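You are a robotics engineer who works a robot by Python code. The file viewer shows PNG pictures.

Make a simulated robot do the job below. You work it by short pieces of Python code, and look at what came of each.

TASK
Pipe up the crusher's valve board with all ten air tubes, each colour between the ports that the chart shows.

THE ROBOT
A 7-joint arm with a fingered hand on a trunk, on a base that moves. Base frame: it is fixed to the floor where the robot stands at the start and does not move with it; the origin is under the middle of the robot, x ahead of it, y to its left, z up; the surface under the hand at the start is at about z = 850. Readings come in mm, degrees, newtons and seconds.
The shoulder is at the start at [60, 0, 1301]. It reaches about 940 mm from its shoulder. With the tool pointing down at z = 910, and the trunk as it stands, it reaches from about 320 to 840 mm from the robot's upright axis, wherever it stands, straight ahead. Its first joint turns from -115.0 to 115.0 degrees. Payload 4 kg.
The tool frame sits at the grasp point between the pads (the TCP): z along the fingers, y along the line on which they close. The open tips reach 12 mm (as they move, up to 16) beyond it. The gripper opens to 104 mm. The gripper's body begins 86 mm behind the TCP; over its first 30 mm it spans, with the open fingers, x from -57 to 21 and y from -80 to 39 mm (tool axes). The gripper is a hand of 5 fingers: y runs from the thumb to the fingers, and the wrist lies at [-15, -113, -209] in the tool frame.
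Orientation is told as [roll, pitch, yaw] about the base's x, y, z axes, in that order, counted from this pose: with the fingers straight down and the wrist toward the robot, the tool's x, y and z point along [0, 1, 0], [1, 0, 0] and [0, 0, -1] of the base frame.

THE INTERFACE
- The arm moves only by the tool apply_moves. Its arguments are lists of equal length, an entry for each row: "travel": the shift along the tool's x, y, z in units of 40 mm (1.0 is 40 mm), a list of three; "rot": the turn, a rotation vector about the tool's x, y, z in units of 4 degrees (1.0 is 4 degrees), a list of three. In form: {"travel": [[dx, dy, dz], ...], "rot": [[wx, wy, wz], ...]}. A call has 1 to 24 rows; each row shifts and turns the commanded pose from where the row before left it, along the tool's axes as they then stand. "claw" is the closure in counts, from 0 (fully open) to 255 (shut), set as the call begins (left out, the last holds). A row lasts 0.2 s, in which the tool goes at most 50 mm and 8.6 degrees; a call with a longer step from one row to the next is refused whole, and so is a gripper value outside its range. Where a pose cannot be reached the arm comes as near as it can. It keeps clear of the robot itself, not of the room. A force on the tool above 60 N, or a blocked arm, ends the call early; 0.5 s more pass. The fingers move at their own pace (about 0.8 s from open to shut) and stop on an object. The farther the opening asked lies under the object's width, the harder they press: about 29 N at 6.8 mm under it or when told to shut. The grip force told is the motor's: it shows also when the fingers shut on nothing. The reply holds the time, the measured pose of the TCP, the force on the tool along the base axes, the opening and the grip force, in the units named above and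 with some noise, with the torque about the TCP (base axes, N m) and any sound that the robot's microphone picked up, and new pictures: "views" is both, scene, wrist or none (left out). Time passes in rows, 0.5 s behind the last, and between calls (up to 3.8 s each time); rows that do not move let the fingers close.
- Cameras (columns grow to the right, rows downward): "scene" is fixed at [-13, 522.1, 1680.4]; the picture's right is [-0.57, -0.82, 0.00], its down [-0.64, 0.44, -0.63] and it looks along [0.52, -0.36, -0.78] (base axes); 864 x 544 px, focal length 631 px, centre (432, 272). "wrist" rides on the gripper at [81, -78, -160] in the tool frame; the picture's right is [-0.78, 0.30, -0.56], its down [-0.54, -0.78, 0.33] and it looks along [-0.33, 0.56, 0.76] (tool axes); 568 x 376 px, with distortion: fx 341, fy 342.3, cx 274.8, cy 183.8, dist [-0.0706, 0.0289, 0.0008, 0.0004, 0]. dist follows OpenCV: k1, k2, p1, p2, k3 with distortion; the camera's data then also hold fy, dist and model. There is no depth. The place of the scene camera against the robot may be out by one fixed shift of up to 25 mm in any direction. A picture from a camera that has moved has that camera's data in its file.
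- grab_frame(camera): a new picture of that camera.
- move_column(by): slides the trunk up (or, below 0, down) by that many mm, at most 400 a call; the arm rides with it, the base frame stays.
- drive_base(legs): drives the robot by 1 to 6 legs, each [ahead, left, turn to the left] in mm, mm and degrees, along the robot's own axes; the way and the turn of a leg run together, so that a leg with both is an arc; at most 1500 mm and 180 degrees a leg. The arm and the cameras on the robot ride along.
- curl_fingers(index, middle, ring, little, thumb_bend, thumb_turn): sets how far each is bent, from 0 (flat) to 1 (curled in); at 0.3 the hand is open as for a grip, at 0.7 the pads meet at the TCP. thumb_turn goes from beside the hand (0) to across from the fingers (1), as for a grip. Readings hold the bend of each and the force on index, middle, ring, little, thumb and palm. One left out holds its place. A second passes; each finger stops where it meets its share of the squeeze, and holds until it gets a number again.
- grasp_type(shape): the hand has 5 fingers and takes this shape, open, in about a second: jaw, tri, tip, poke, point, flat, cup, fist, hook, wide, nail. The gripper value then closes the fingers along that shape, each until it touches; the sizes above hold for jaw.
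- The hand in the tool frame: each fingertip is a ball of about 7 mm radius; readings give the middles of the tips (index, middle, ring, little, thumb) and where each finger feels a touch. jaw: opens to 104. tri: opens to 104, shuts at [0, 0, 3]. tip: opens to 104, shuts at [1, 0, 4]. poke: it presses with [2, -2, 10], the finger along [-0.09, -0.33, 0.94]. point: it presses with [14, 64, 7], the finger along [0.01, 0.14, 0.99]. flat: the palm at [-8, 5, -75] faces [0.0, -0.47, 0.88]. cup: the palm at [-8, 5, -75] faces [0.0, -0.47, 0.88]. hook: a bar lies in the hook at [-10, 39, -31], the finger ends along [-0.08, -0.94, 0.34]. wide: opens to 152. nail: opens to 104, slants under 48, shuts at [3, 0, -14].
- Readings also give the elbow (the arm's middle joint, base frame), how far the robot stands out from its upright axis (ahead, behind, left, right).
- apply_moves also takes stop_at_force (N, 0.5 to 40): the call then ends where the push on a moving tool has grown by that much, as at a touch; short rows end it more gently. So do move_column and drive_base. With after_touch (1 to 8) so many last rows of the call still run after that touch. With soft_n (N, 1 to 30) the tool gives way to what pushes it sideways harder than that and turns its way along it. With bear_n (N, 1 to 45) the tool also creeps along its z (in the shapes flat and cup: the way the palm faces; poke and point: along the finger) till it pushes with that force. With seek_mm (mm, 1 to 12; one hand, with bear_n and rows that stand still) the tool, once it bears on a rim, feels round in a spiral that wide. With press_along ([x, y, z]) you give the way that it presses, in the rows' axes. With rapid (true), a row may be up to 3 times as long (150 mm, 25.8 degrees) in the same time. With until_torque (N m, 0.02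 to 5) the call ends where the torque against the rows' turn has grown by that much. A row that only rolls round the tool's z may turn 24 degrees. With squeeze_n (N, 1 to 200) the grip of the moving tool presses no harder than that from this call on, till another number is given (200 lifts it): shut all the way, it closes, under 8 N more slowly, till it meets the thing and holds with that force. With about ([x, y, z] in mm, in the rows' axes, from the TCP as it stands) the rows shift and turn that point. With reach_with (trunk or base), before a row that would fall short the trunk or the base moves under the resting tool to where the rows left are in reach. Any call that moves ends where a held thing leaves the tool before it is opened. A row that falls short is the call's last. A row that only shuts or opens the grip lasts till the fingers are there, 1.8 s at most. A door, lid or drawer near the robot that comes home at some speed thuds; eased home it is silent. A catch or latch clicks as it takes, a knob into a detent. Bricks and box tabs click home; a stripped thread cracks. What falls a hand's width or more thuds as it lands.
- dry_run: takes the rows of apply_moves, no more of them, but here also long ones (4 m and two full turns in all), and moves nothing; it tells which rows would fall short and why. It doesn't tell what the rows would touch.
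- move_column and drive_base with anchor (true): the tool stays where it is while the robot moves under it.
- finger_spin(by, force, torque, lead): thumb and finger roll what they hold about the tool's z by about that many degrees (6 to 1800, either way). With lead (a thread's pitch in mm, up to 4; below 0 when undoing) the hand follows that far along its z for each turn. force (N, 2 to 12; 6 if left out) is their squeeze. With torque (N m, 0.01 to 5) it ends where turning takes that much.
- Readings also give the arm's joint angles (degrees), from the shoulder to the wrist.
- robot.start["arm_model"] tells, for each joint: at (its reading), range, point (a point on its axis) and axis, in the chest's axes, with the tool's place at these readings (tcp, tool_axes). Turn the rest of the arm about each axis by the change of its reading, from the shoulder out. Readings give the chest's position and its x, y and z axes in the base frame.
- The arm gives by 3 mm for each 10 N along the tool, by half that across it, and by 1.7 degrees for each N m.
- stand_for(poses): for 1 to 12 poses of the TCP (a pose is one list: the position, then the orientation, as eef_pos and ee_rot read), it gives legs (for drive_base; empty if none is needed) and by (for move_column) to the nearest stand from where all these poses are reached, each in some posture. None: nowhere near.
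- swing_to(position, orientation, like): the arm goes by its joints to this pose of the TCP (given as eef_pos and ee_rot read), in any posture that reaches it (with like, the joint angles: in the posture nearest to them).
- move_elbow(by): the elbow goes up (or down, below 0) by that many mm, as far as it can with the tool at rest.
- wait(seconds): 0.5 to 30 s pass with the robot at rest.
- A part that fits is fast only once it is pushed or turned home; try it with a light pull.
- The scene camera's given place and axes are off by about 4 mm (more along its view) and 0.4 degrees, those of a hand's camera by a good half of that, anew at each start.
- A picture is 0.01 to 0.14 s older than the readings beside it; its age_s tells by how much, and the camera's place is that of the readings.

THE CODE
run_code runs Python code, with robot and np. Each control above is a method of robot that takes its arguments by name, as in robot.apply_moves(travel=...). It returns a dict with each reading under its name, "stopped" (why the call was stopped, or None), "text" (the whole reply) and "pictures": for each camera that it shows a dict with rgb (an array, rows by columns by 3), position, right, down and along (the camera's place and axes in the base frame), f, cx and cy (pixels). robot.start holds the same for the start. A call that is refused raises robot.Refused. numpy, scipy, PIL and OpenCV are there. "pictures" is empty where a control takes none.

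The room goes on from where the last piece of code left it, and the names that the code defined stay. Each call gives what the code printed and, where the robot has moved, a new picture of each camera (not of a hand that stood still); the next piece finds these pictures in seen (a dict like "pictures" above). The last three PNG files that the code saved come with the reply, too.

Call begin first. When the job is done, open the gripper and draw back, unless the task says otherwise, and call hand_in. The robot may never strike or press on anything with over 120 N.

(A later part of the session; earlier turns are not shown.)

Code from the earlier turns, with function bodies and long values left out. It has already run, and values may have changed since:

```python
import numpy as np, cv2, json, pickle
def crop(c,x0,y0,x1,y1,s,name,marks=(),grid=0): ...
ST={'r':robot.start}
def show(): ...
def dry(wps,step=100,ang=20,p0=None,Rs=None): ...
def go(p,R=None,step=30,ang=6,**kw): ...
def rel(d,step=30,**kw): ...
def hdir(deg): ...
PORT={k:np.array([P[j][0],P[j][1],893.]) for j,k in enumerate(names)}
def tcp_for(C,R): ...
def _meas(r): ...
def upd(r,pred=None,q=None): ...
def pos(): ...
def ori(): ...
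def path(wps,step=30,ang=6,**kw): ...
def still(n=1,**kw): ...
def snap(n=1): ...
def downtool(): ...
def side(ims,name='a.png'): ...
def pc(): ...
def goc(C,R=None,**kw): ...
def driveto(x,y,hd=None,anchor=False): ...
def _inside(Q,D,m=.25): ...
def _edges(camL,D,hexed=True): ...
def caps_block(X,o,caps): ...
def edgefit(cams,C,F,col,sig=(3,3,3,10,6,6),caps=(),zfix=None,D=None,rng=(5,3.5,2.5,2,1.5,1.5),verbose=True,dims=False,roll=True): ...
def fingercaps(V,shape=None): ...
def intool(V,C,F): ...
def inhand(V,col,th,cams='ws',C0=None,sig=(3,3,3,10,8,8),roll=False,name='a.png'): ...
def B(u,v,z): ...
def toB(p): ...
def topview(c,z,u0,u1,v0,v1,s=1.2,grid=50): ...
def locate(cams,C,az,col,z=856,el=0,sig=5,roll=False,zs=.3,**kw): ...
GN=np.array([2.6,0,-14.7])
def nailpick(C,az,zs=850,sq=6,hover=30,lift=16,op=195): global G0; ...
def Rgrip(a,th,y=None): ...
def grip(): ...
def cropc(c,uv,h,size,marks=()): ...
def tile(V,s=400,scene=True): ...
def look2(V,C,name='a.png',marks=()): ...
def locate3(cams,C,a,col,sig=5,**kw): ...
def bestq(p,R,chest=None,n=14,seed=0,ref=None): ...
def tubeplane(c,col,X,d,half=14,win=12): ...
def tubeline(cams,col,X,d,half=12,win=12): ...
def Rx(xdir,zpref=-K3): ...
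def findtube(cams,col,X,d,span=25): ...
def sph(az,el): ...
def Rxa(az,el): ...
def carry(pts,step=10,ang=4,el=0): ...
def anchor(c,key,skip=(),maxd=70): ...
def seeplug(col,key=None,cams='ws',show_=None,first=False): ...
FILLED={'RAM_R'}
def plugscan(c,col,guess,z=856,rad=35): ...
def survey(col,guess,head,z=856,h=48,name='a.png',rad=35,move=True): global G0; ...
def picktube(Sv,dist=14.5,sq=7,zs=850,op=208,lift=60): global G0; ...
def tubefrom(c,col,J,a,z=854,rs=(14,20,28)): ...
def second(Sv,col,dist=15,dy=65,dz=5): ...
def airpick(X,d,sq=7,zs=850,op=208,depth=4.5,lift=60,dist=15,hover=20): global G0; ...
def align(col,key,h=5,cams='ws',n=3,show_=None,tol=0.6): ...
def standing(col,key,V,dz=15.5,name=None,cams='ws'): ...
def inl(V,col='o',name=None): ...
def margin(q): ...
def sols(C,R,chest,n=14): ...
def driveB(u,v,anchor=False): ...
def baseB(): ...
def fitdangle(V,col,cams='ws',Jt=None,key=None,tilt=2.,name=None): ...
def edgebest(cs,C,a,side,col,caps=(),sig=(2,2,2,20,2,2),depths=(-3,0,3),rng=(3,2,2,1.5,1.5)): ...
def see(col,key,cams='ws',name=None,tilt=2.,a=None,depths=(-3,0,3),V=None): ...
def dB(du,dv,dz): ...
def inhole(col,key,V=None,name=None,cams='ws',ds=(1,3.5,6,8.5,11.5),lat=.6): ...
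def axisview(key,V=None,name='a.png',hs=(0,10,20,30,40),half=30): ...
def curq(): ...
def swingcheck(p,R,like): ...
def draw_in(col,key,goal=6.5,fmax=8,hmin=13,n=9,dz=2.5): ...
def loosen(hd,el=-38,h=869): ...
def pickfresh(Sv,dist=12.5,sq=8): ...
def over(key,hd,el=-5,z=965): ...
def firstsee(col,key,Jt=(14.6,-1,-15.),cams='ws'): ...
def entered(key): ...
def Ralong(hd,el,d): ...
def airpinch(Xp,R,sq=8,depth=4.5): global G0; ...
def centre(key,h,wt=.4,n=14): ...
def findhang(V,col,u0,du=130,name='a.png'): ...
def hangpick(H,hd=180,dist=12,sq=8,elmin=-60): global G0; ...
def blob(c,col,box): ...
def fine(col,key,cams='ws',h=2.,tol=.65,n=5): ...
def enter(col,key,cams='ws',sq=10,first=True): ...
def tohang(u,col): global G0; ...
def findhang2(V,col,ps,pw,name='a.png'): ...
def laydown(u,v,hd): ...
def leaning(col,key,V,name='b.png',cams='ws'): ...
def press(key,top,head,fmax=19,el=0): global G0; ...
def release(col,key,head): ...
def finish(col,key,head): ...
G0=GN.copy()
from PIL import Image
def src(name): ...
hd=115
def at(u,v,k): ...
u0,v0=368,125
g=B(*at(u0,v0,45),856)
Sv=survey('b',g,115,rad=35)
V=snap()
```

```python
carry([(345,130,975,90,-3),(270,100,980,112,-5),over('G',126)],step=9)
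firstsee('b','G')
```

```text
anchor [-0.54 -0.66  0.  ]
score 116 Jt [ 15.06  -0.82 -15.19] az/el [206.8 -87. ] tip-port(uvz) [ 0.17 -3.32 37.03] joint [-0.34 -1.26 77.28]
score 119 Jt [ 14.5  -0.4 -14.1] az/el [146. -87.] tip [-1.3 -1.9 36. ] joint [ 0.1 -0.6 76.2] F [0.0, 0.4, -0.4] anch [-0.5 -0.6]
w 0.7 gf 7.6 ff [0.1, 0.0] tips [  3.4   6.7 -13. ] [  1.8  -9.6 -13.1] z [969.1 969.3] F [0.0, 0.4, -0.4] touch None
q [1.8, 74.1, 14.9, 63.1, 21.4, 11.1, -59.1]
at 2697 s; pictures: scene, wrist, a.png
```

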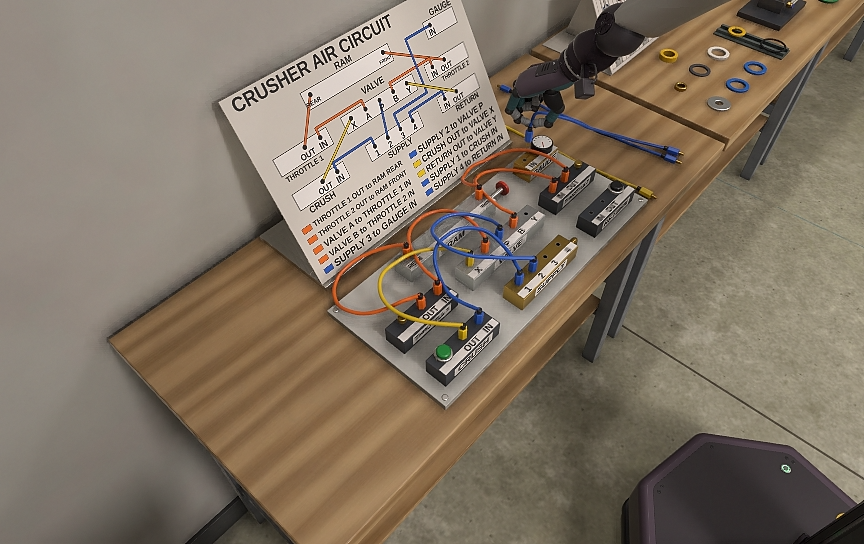

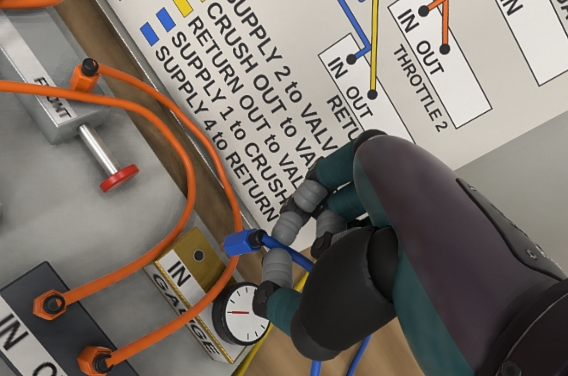

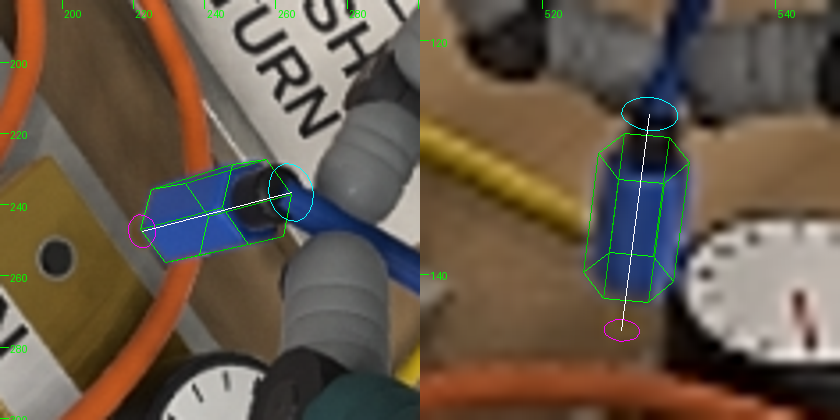

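```python
enter('b','G',sq=10)
print(entered('G'))
if entered('G'): draw_in('b','G',n=10,hmin=18,fmax=7.5,goal=6.8)
V=snap(); inhole('b','G',V,name='b.png',ds=(4,7,9)); grip()
```

```text
score 120 Jt [ 15.6  -2.9 -16.3] az/el [169. -87.] tip [-0.9 -5.4 38.1] joint [-0.  -3.4 78.3] F [-0.8, -0.2, 0.1] anch [-0.6 -0.6]
score 126 Jt [ 15.   -3.2 -15.5] az/el [166. -87.] tip [-0.3 -1.5  3.7] joint [ 0.6  0.3 43.9] F [0.4, -0.8, 0.8] anch None
score 128 Jt [ 15.   -3.4 -15.6] az/el [166. -87.] tip [-0.2 -0.4  2.2] joint [ 0.7  1.4 42.4] F [-0.1, -0.2, -0.7] anch None
anchor None
in hole: scores [(112, np.float64(1.8)), (113, np.float64(2.3)), (113, np.float64(3.0))] tip [ 1.2  0.1 -3. ] joint [ 0.6  1.5 37.3] el -88 Jt [ 15.4  -3.6 -15.4] F [1.0, -0.3, 1.5]
pinch [11.4  9.5 33.4]
True
in hole: scores [(114, np.float64(3.0)), (114, np.float64(3.3)), (101, np.float64(4.0))] tip [ 0.4  0.2 -3. ] joint [-0.9  0.2 37.3] el -88 Jt [ 15.7  -4.2 -17.8] F [0.3, 0.0, 3.4]
   pinch [10.8  8.5 31. ] w 0.4
in hole: scores [(111, np.float64(2.0)), (112, np.float64(2.3)), (73, np.float64(7.2))] tip [ 0.4  0.9 -2.3] joint [ 0.4  0.4 38. ] el -89 Jt [ 16.5  -5.2 -20.5] F [-0.2, 0.2, 4.4]
   pinch [11.7  8.9 28.7] w 0.9
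in hole: scores [(111, np.float64(4.1)), (112, np.float64(4.7)), (115, np.float64(5.5))] tip [ 0.6  0.2 -5.5] joint [-0.5  0.1 34.8] el -88 Jt [ 15.7  -4.3 -19.3] F [0.5, 0.3, 3.9]
   pinch [11.2  8.7 26.4] w 1.1
in hole: scores [(116, np.float64(5.0)), (115, np.float64(5.4)), (99, np.float64(7.0))] tip [ 0.9  0.4 -5. ] joint [ 1.7  0.1 35.3] el -89 Jt [ 15.5  -5.  -22.8] F [0.5, 0.2, 4.3]
   pinch [11.9  8.8 24. ] w 1.4
in hole: scores [(115, np.float64(5.0)), (117, np.float64(5.2)), (102, np.float64(7.1))] tip [ 0.6  0.4 -5.2] joint [ 0.8  0.4 35.1] el -90 Jt [ 14.7  -4.2 -23.3] F [-0.1, -1.2, 5.0]
   pinch [10.7  8.8 22. ] w 1.5
in hole: scores [(115, np.float64(5.4)), (118, np.float64(5.8)), (99, np.float64(7.8))] tip [ 1.1  0.  -5.8] joint [ 0.1  0.9 34.5] el -88 Jt [ 14.4  -3.6 -25.9] F [0.5, 0.2, 5.0]
   pinch [10.3  8.5 19.7] w 1.7
in hole: scores [(113, np.float64(5.8)), (114, np.float64(6.0)), (100, np.float64(8.4))] tip [ 0.7 -0.3 -6. ] joint [ 0.9  0.8 34.3] el -88 Jt [ 13.7  -3.1 -27.3] F [1.2, -0.5, 6.2]
   pinch [10.4  7.9 18.2] w 1.8
in hole: scores [(114, np.float64(5.0)), (115, np.float64(6.0)), (106, np.float64(6.5))] tip [ 0.6 -0.3 -5.9] joint [ 0.9  0.8 34.3] el -88 Jt [ 13.7  -3.2 -27.3] F [1.8, -0.8, 6.0]
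w 1.8 gf 9.9 ff [1.9, 2.2] tips [  5.9   5.2 -14.5] [  2.8 -10.  -15.1] z [914.9 915.7] F [1.8, -0.8, 6.0] touch [[8.6, -1.0, -12.4], [7.9, -5.7, -15.7]]
at 2722 s; pictures: scene, wrist, a.png, b.png
```

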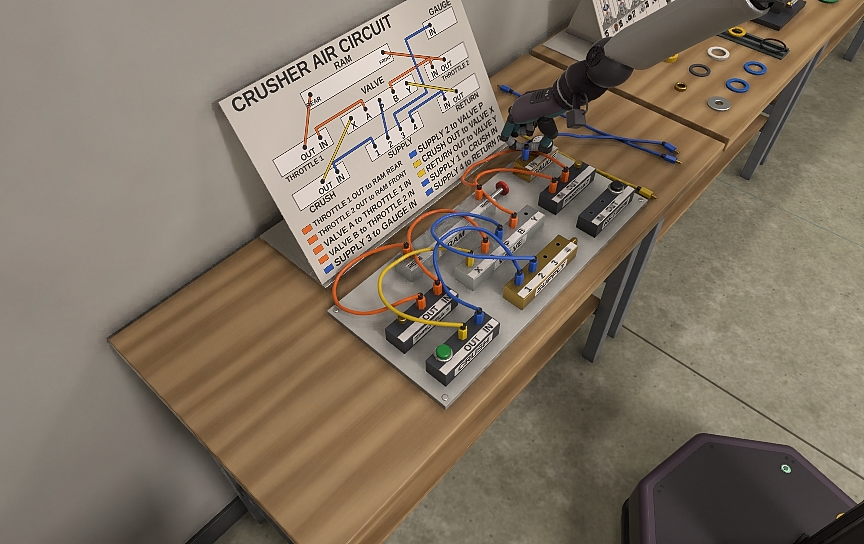

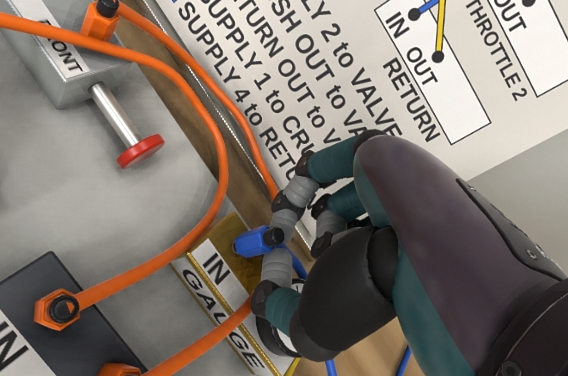

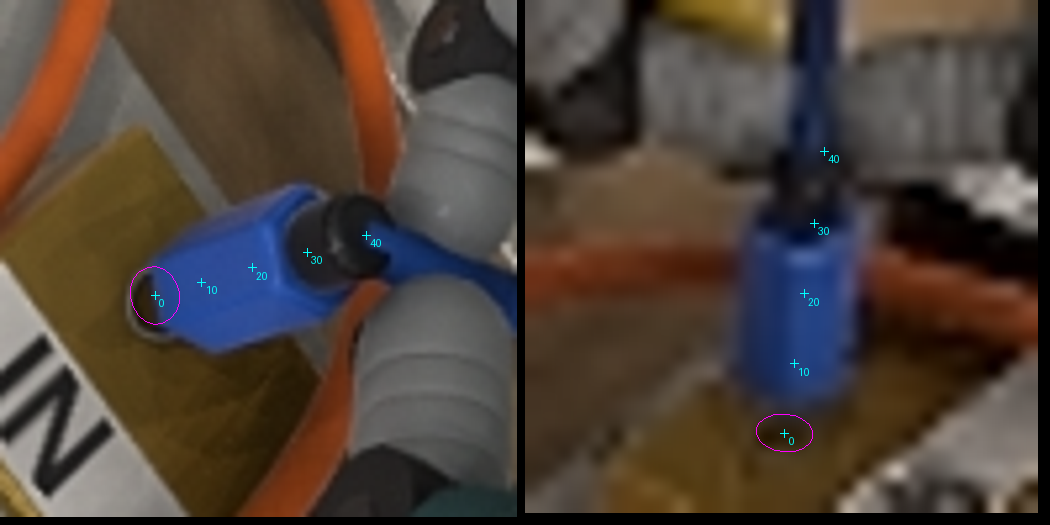

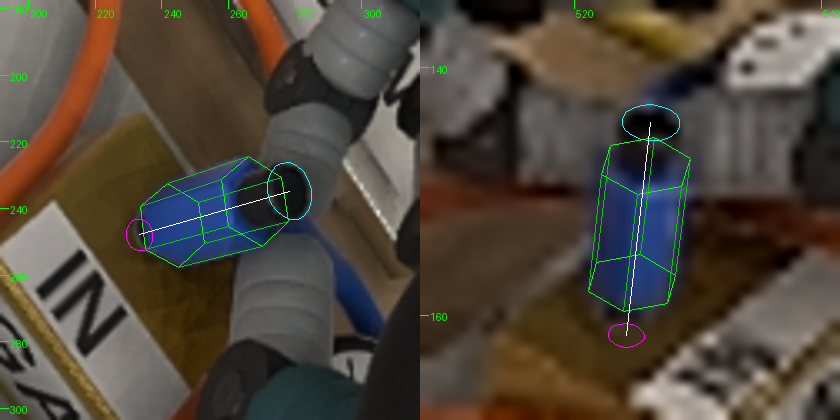

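```python
ok,J=release('b','G',126); print(ok,toB(J)); V=snap()
a=Image.fromarray(V['w']['rgb']).crop((150,170,370,376)).resize((770,721),Image.BICUBIC)
b_=Image.fromarray(V['s']['rgb']).crop((490,90,620,200)).resize((852,721),Image.BICUBIC); side([a,b_],'b.png')
```

```text
lean: score 122 tip [ 1.3  0.5 -6.2] top [ 2.3  3.1 34. ] el -86
True [189.06  88.85 927.  ]
at 2728 s; pictures: scene, wrist, a.png, b.png
```

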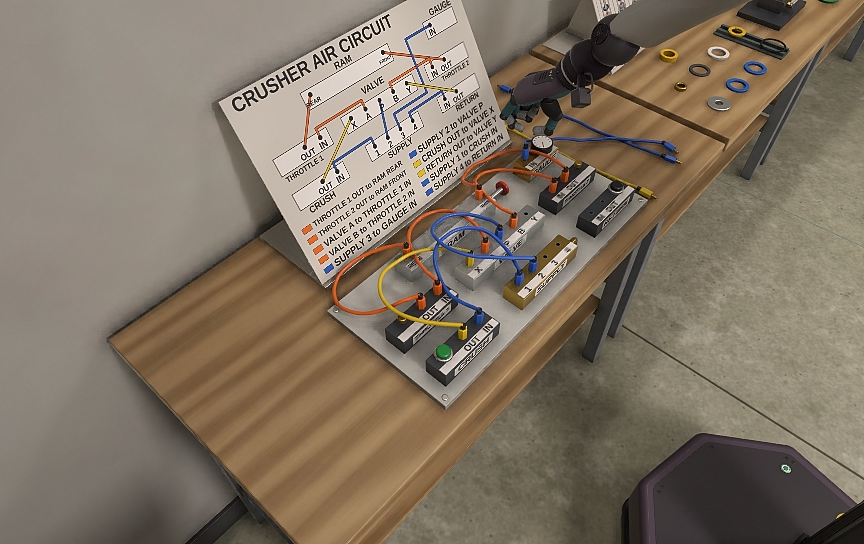

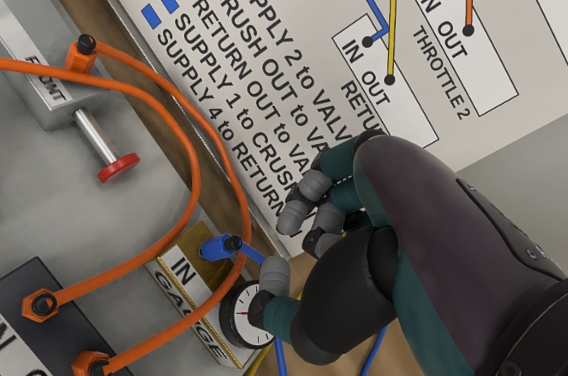

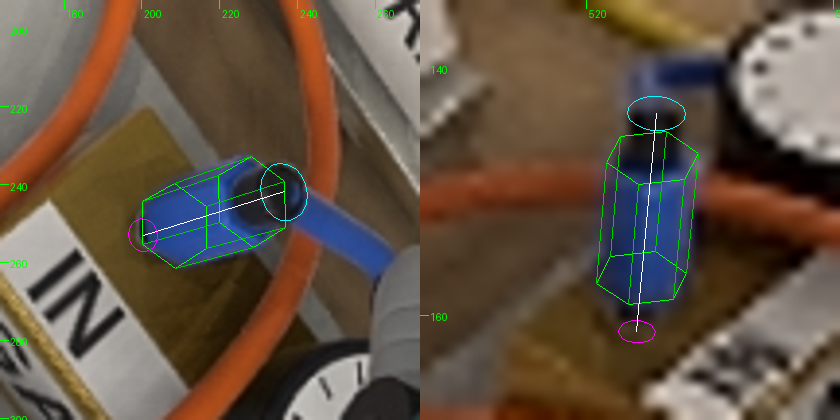

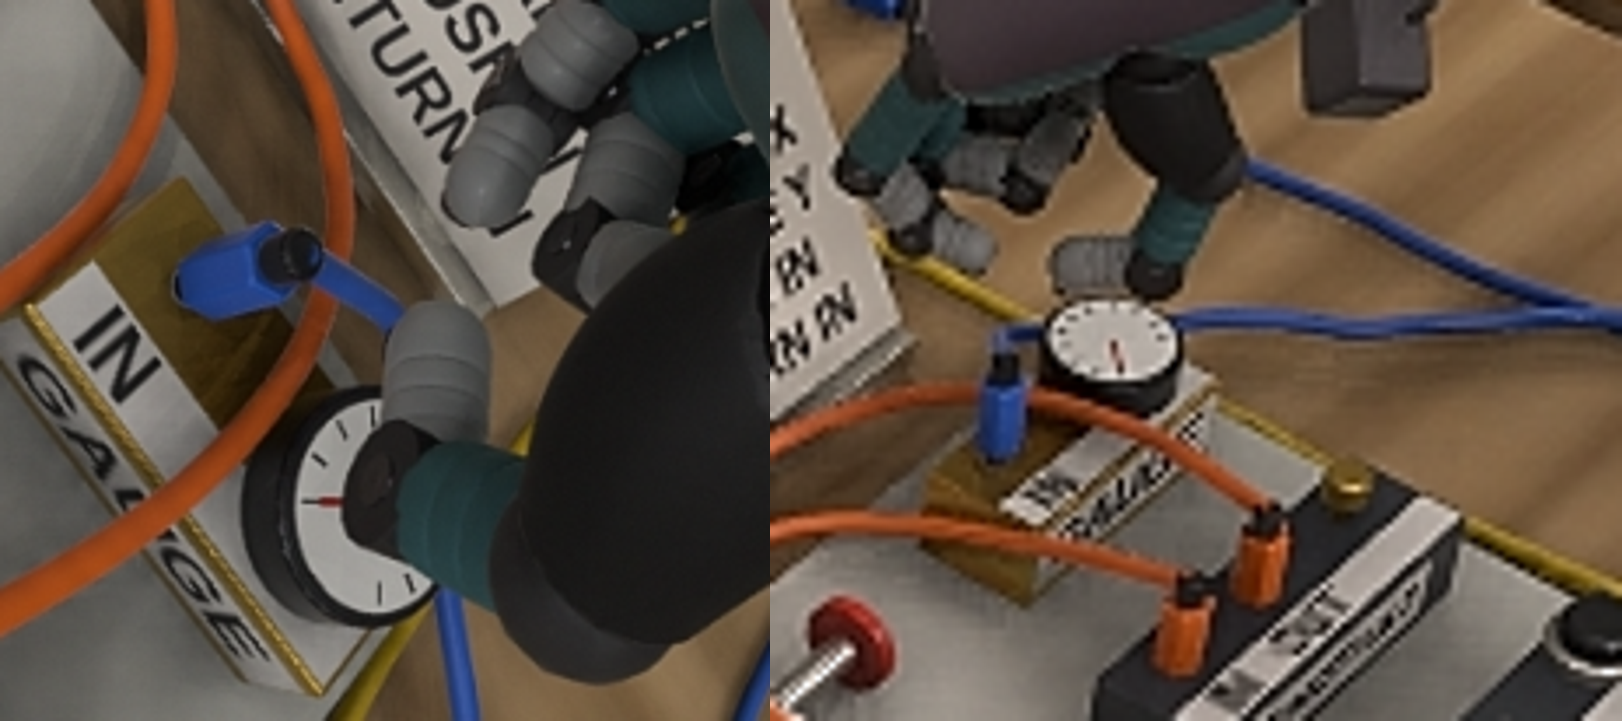

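```python
open('lib31.py','w').write('''
def touch(key,top,head,el=0):
    global G0
    still(5,claw=255,squeeze_n=8); t=np.array(ST['r']['fingertips']); G0=(t[0]+t[4])/2
    R=Rxa(head,el); goc(top+[0,0,22],R,step=10); goc(top+[0,0,13],R,step=4); r=still(3); f0=np.array(r['contact_force'])
    r=go(tcp_for(top+[0,0,2],R),R,step=1.0,stop_at_force=3); r=still(3); f=np.array(r['contact_force'])-f0
    print('touch dF',f.round(1),'pinch',(toB(pc())-toB(PORT[key])).round(1),'top z %.1f'%(top[2]-893)); grip()
    V=snap(); axisview(key,V); return f,pc()[2]-top[2]

def push(key,top,head,fmax=19,el=0):
    R=Rxa(head,el); heard=False; off=(top-PORT[key])*[1,1,0]
    if np.linalg.norm(off)>2:
        r=still(4,bear_n=4,press_along=downtool()); r=rel(-off*.9,step=.8); print('upright F',r['contact_force'],'z',pc()[2]-893); off=.1*off
    r=go(tcp_for(PORT[key]+[0,0,29.]+.3*off,R),R,step=1.0,stop_at_force=fmax); heard|='snap' in r['text']; print('F',r['contact_force'],'z',pc()[2]-893)
    r=still(3); heard|='snap' in r['text']
    if not heard and r['contact_force'][2]>9 and np.linalg.norm(r['contact_force'][:2])<5:
        r=still(6,bear_n=fmax+3,press_along=downtool()); heard|='snap' in r['text']; print('F',r['contact_force'],'z',pc()[2]-893)
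    print('SNAP' if heard else 'no snap heard')
    rel([0,0,10],step=3); rel([0,0,22],step=10)
    if heard: FILLED.add(key)
    V=snap(); leaning(ST.get('col','b'),key,V); return heard
''')
exec(open('lib31.py').read())
top=J-dB(.6,.2,0)
f,dz=touch('G',top,126); print(dz)
```

```text
STOPPED: stopped in row 9: the force on the tool changed by as much as was asked; the commanded pose now lies on the ro
touch dF [1.  0.9 1.2] pinch [ 1.4  4.1 41.3] top z 34.0
w 0.2 gf 7.4 ff [0.0, 0.1] tips [  3.8   2.6 -14.5] [  2.4  -7.1 -14.4] z [934.7 934.5] F [0.3, 1.0, 1.0] touch None
anchor None
7.338181713820745
at 2736 s; pictures: scene, wrist, a.png
```

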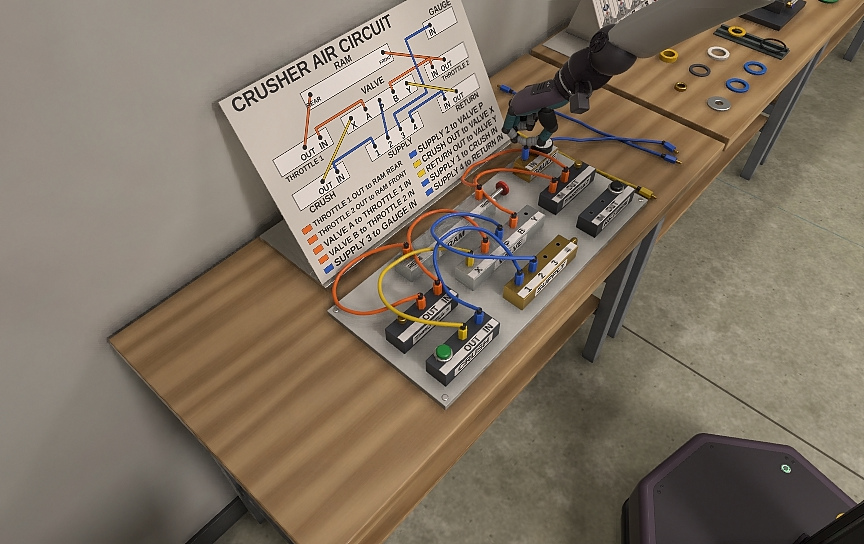

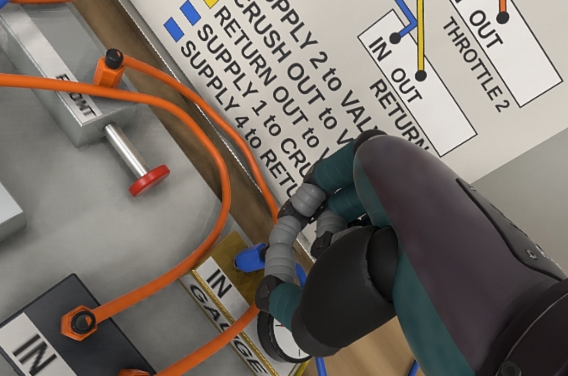

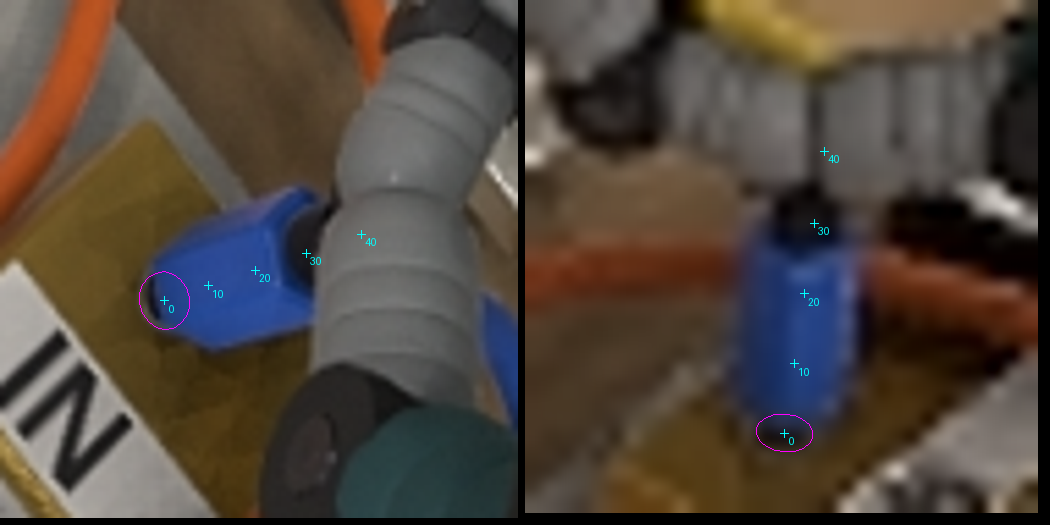

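```python
ST['col']='b'; print(push('G',top,126)); print(sorted(FILLED))
```

```text
upright F [-0.2, -0.2, 3.6] z 40.83549036951183
NOTE: heard: snap
F [-1.4, -0.4, 13.3] z 33.91577383899039
SNAP
lean: score 118 tip [  1.7   0.5 -11.7] top [ 1.4  0.2 28.6] el -89
True
['A', 'B', 'CI', 'CO', 'G', 'P', 'RAM_F', 'RAM_R', 'S1', 'S2', 'T1I', 'T1O', 'T2I', 'T2O', 'X']
at 2744 s; pictures: scene, wrist, b.png
```

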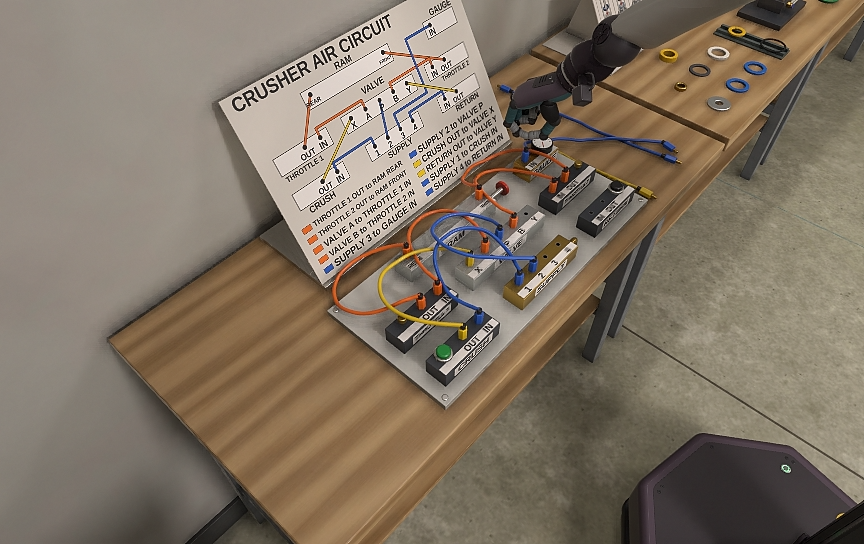

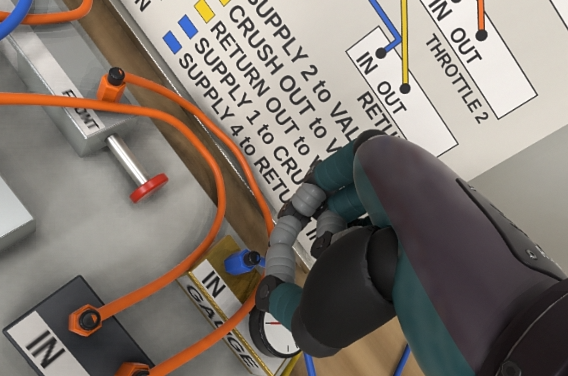

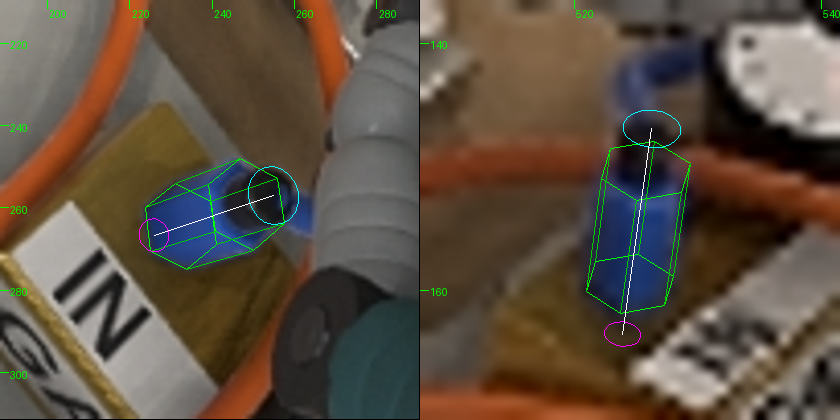

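```python
G0=GN.copy(); rel([0,0,40],step=15); still(1,claw=205,squeeze_n=200)
carry([(260,40,1010,150,0),(400,-20,980,185,0)],step=20)
driveB(300,-620,anchor=True)
still(3); V=snap(); show(); print(ST['r']['joint angles'])
side([topview(V['w'],854,320,500,-170,60,3,20),topview(V['s'],854,320,500,-170,60,3,20)])
```

```text
base [ -28.5 -418.8    0.5] chest [-25.9, -419.0, 1320.8]
t 2755.2 p [580.7, -384.0, 965.5] rpy [0.2, 0.0, 94.7] F [0.2, -0.5, 0.2] T [-0.03, 0.01, 0.0] w 20.5 gf 0.0 ff [0.0, 0.1, 0.0, 0.0, 0.1, 0.0] q [25.2, 77.0, 32.8, 63.9, 3.8, 54.0, -110.1]
[25.2, 77.0, 32.8, 63.9, 3.8, 54.0, -110.1]
at 2755 s; pictures: scene, wrist, a.png
```

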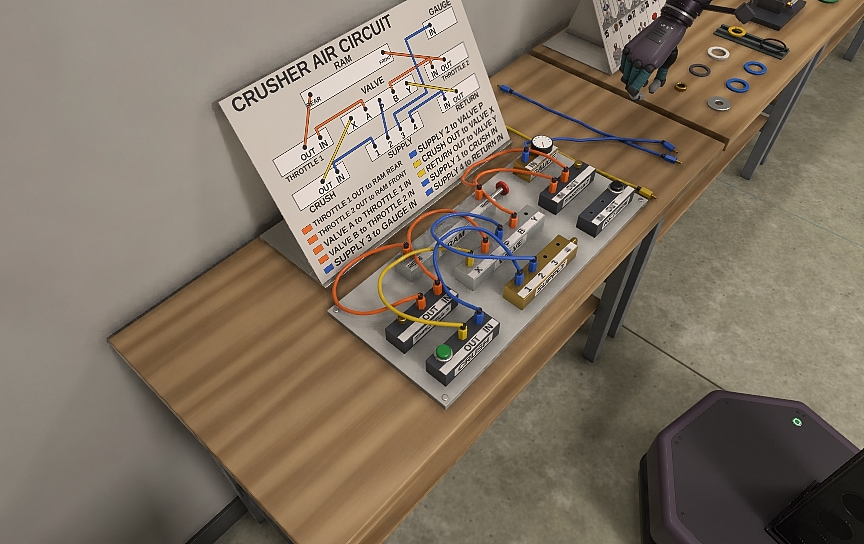

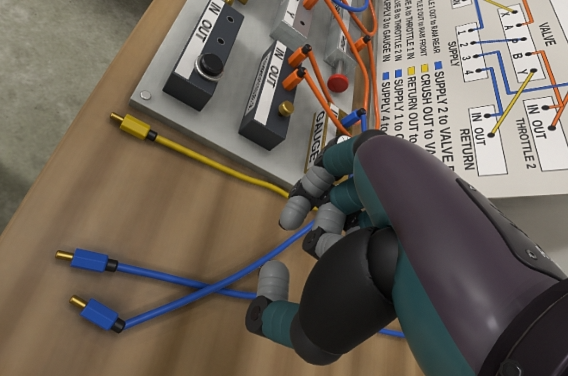

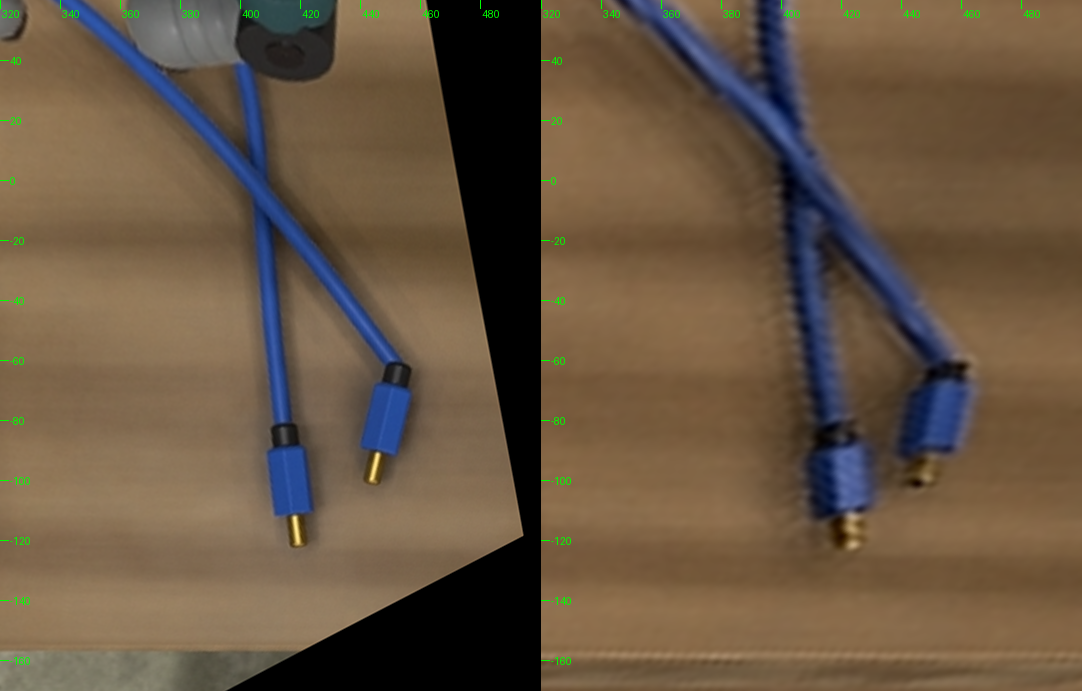

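```python
print([ (j['range']) for j in robot.start['arm_model']['joints']] if 'joints' in robot.start['arm_model'] else robot.start['arm_model'].keys())
driveB(400,-600,anchor=True)
R=Rxa(229,0); print(dry([(tcp_for(B(445,-52,900),R),R),(tcp_for(B(445,-52,857),R),R)]))
```

```text
dict_keys(['at', 'range', 'point', 'axis', 'slides', 'tcp', 'tool_axes'])
base [  13.9 -512.2    0.4] chest [15.6, -510.3, 1320.4]
{'stopped': None, 'text': 'every row is in reach\nfingertips at the last pose, as now bent (base frame): [[544.0, -423.0, 856.0], [568.0, -429.0, 890.0], [581.0, -419.0, 897.0], [589.0, -412.0, 904.0], [571.0, -447.0, 857.0]]', 'every row is in reach': '', 'fingertips at the last pose, as now bent (base frame)': [[544.0, -423.0, 856.0], [568.0, -429.0, 890.0], [581.0, -419.0, 897.0], [589.0, -412.0, 904.0], [571.0, -447.0, 857.0]], 'pictures': {}}
at 2758 s; pictures: scene, wrist
```

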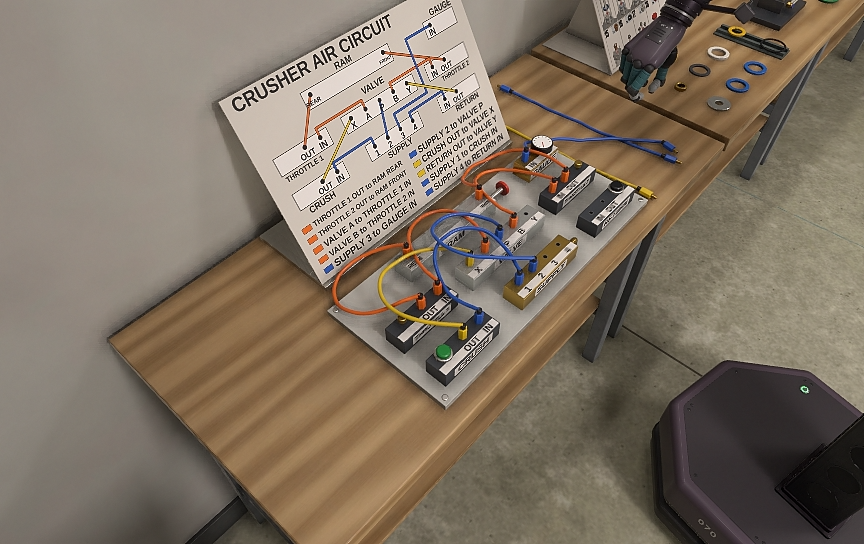

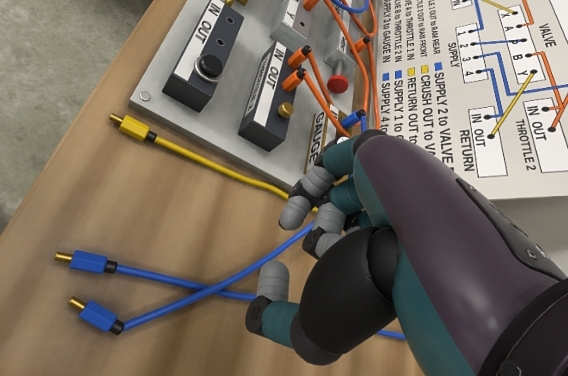

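```python
print(robot.start['arm_model']['range'])
Sv=survey('b',B(448,-80,856),222,rad=12); print(ST['r']['joint angles'])
```

```text
[[-112.0, 112.0], [-18.0, 155.0], [-147.0, 147.0], [2.0, 152.0], [-164.0, 164.0], [-115.0, 115.0], [-172.0, 172.0]]
score 87 plug [449.35 -80.91 856.  ] az [179.2   0.1] joint [453.69 -62.93 855.98] tube heading 231 fold -52
[15.9, 87.2, 32.9, 57.4, -9.2, 66.3, -130.6]
at 2760 s; pictures: scene, wrist, a.png
```

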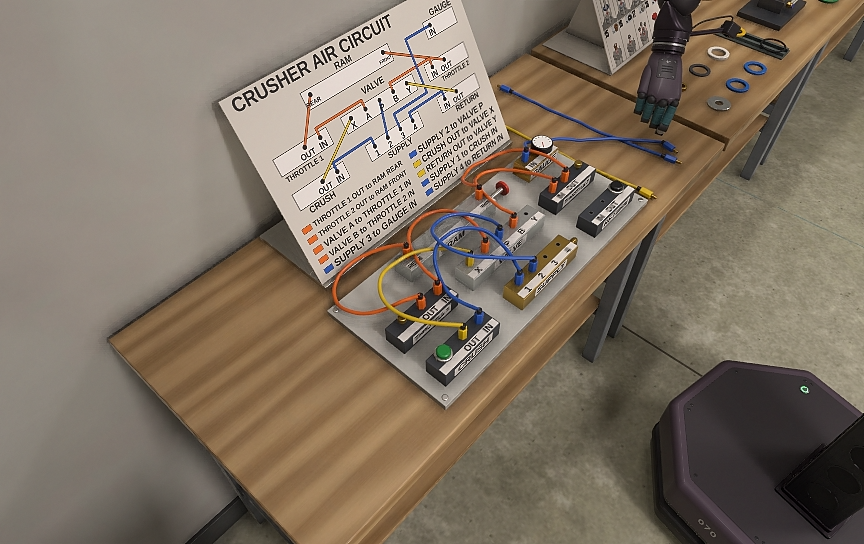

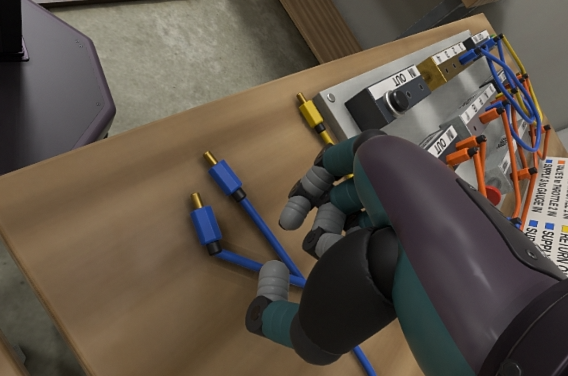

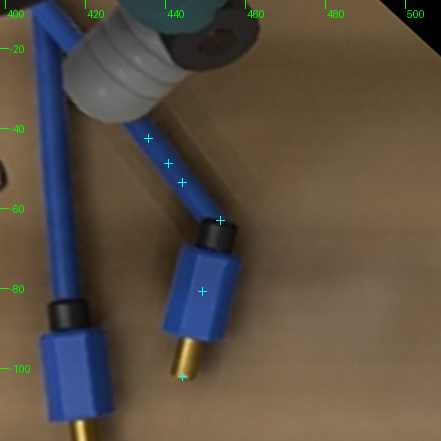

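```python
picktube(Sv,dist=12.5,sq=8,op=216,lift=55); still(3); grip(); V=snap(); crop(V['w'],180,170,340,300,4,'a.png'); print(toB(pc()),ST['r']['joint angles'])
```

```text
STOPPED: stopped in row 8: the force on the tool changed by as much as was asked; the commanded pose now lies on the ro
w 15.7 gf 0.1 ff [0.8, 0.0] tips [  2.7  14.1 -13. ] [  1.8 -16.1 -15.2] z [855.8 858. ] F [-0.3, 0.1, 3.3] touch [[7.1, 10.4, -5.7]]
w 0.6 gf 7.8 ff [4.1, 0.0] tips [  5.    3.9 -13.7] [  3.6 -11.6 -14.6] z [856.  856.9] F [2.0, 0.2, 3.4] touch [[8.4, 6.8, -6.7]]
w 0.3 gf 8.3 ff [0.0, 0.0] tips [  5.    3.9 -13.7] [  3.6 -11.6 -14.6] z [866.2 867.1] F [0.8, 0.5, -0.5] touch None
w 0.3 gf 8.1 ff [0.0, 0.0] tips [  5.    3.9 -13.7] [  3.6 -11.6 -14.6] z [921.1 922.1] F [0.2, -0.2, 0.4] touch None
[446.01 -52.56 917.94] [14.7, 85.3, 32.9, 57.4, -11.9, 71.1, -135.5]
at 2773 s; pictures: scene, wrist, a.png
```

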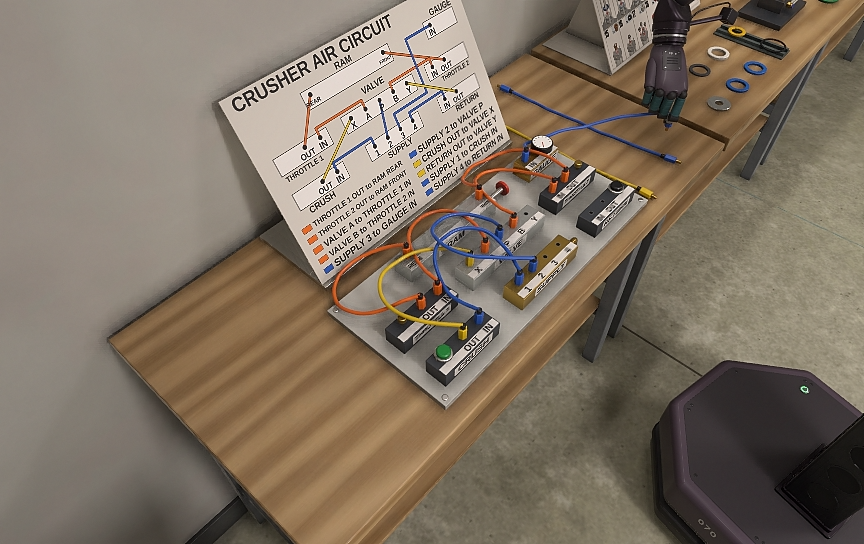

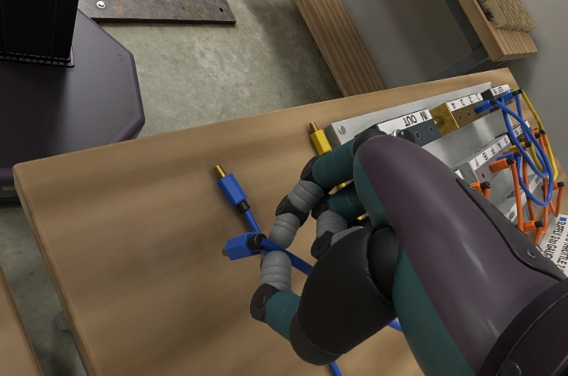

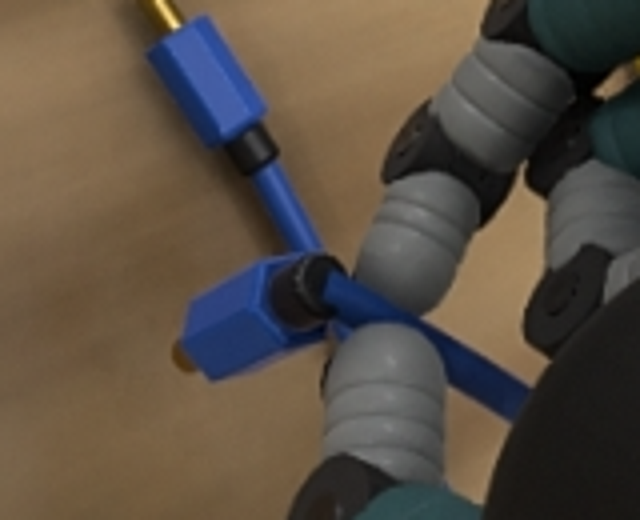

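```python
carry([(430,-58,1000,228,-5),(330,-165,1005,212,-5)],step=12)
driveB(230,-660,anchor=True)
carry([(187,-205,1005,205,-5)],step=12); still(2); V=snap(); grip(); print(ST['r']['joint angles'])
```

```text
base [ -84.  -362.7    0.3] chest [-81.6, -359.7, 1319.6]
w 0.0 gf 7.9 ff [0.0, 0.1] tips [  4.6   3.9 -13. ] [  3.6 -11.6 -14.6] z [1007.2 1008.9] F [-0.3, 0.4, -0.4] touch None
[26.0, 63.8, 39.8, 102.7, -0.2, 34.3, -117.5]
at 2792 s; pictures: scene, wrist
```

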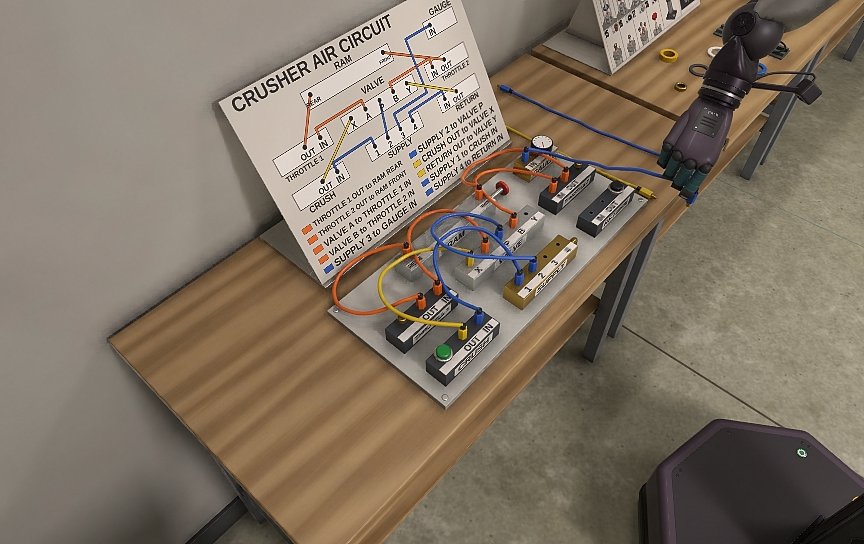

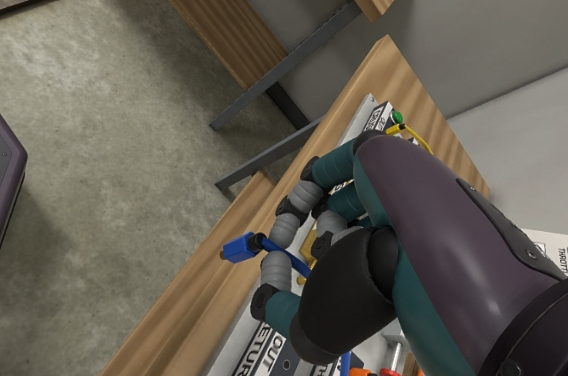

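```python
crop(V['s'],490,110,730,240,4.5,'a.png')
```

```text
at 2792 s; pictures: a.png
```

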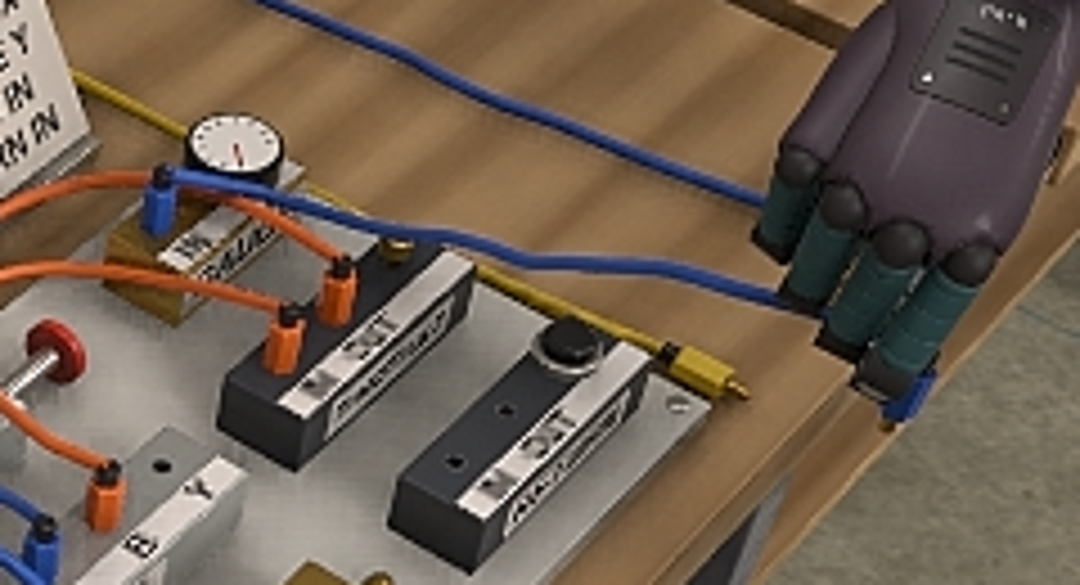

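```python
carry([(187,-180,1085,205,0),(110,-168,1085,205,0)],step=10); still(2); V=snap(); 
driveB(90,-660,anchor=True)
carry([(40,-135,1085,205,0),(-10,-90,1080,210,0)],step=10); still(2); V2=snap(); grip(); print(ST['r']['joint angles'])
side([Image.fromarray(v['s']['rgb']).crop((430,80,730,300)).resize((750,550),Image.BICUBIC) for v in (V,V2)])
```

```text
base [-111.7 -220.5    0.6] chest [-111.7, -220.3, 1320.8]
w 0.0 gf 7.7 ff [0.0, 0.0] tips [  4.3   3.8 -12.9] [  2.5 -11.4 -14.6] z [1082.6 1084.2] F [0.1, 0.2, 0.1] touch None
[9.8, 64.7, 40.5, 73.9, -0.2, 59.2, -105.3]
at 2810 s; pictures: scene, wrist, a.png
```

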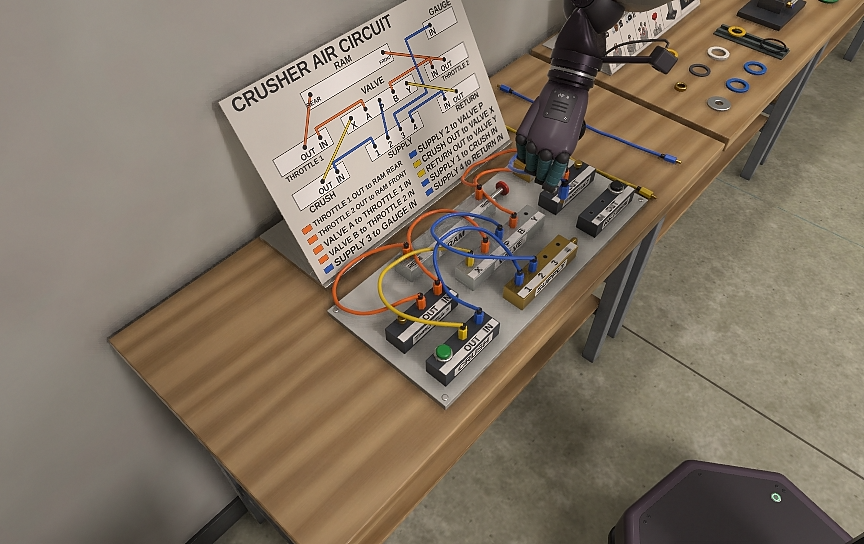

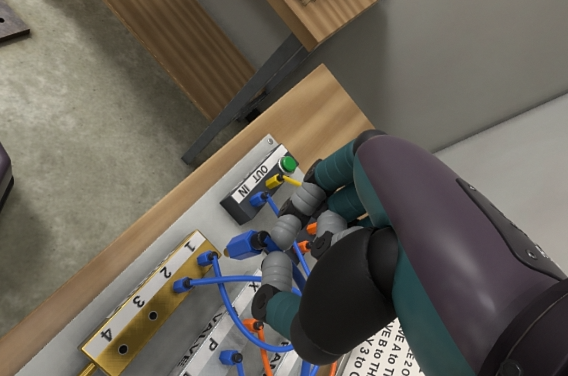

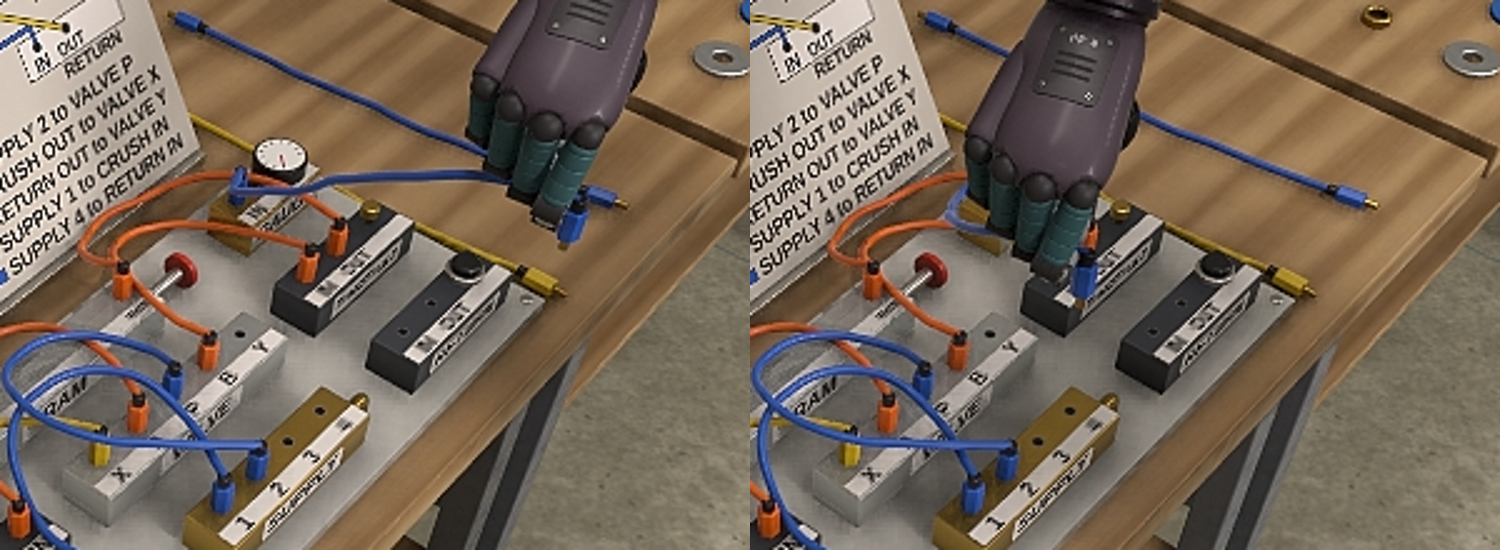

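```python
carry([(-15,-70,1020,212,-3),(5,-62,985,200,-5),over('S3',176)],step=9)
firstsee('b','S3')
```

```text
anchor [-0.49 -1.22  0.  ]
score 116 Jt [ 14.1   -3.31 -16.52] az/el [150. -88.] tip-port(uvz) [ 3.35 -1.1  36.58] joint [ 4.3  -0.08 76.86]
score 118 Jt [ 14.4  -3.4 -16.6] az/el [ 93. -89.] tip [ 3.3 -0.2 36.6] joint [ 4.3 -0.3 76.9] F [0.0, -0.2, -1.0] anch [-0.4 -1.2]
w 0.0 gf 8.0 ff [0.0, 0.0] tips [  4.3   3.8 -12.9] [  2.5 -11.4 -14.6] z [967.1 969. ] F [0.0, -0.2, -1.0] touch None
q [15.6, 73.1, 36.7, 83.9, 5.6, 22.0, -97.7]
at 2822 s; pictures: scene, wrist, a.png
```

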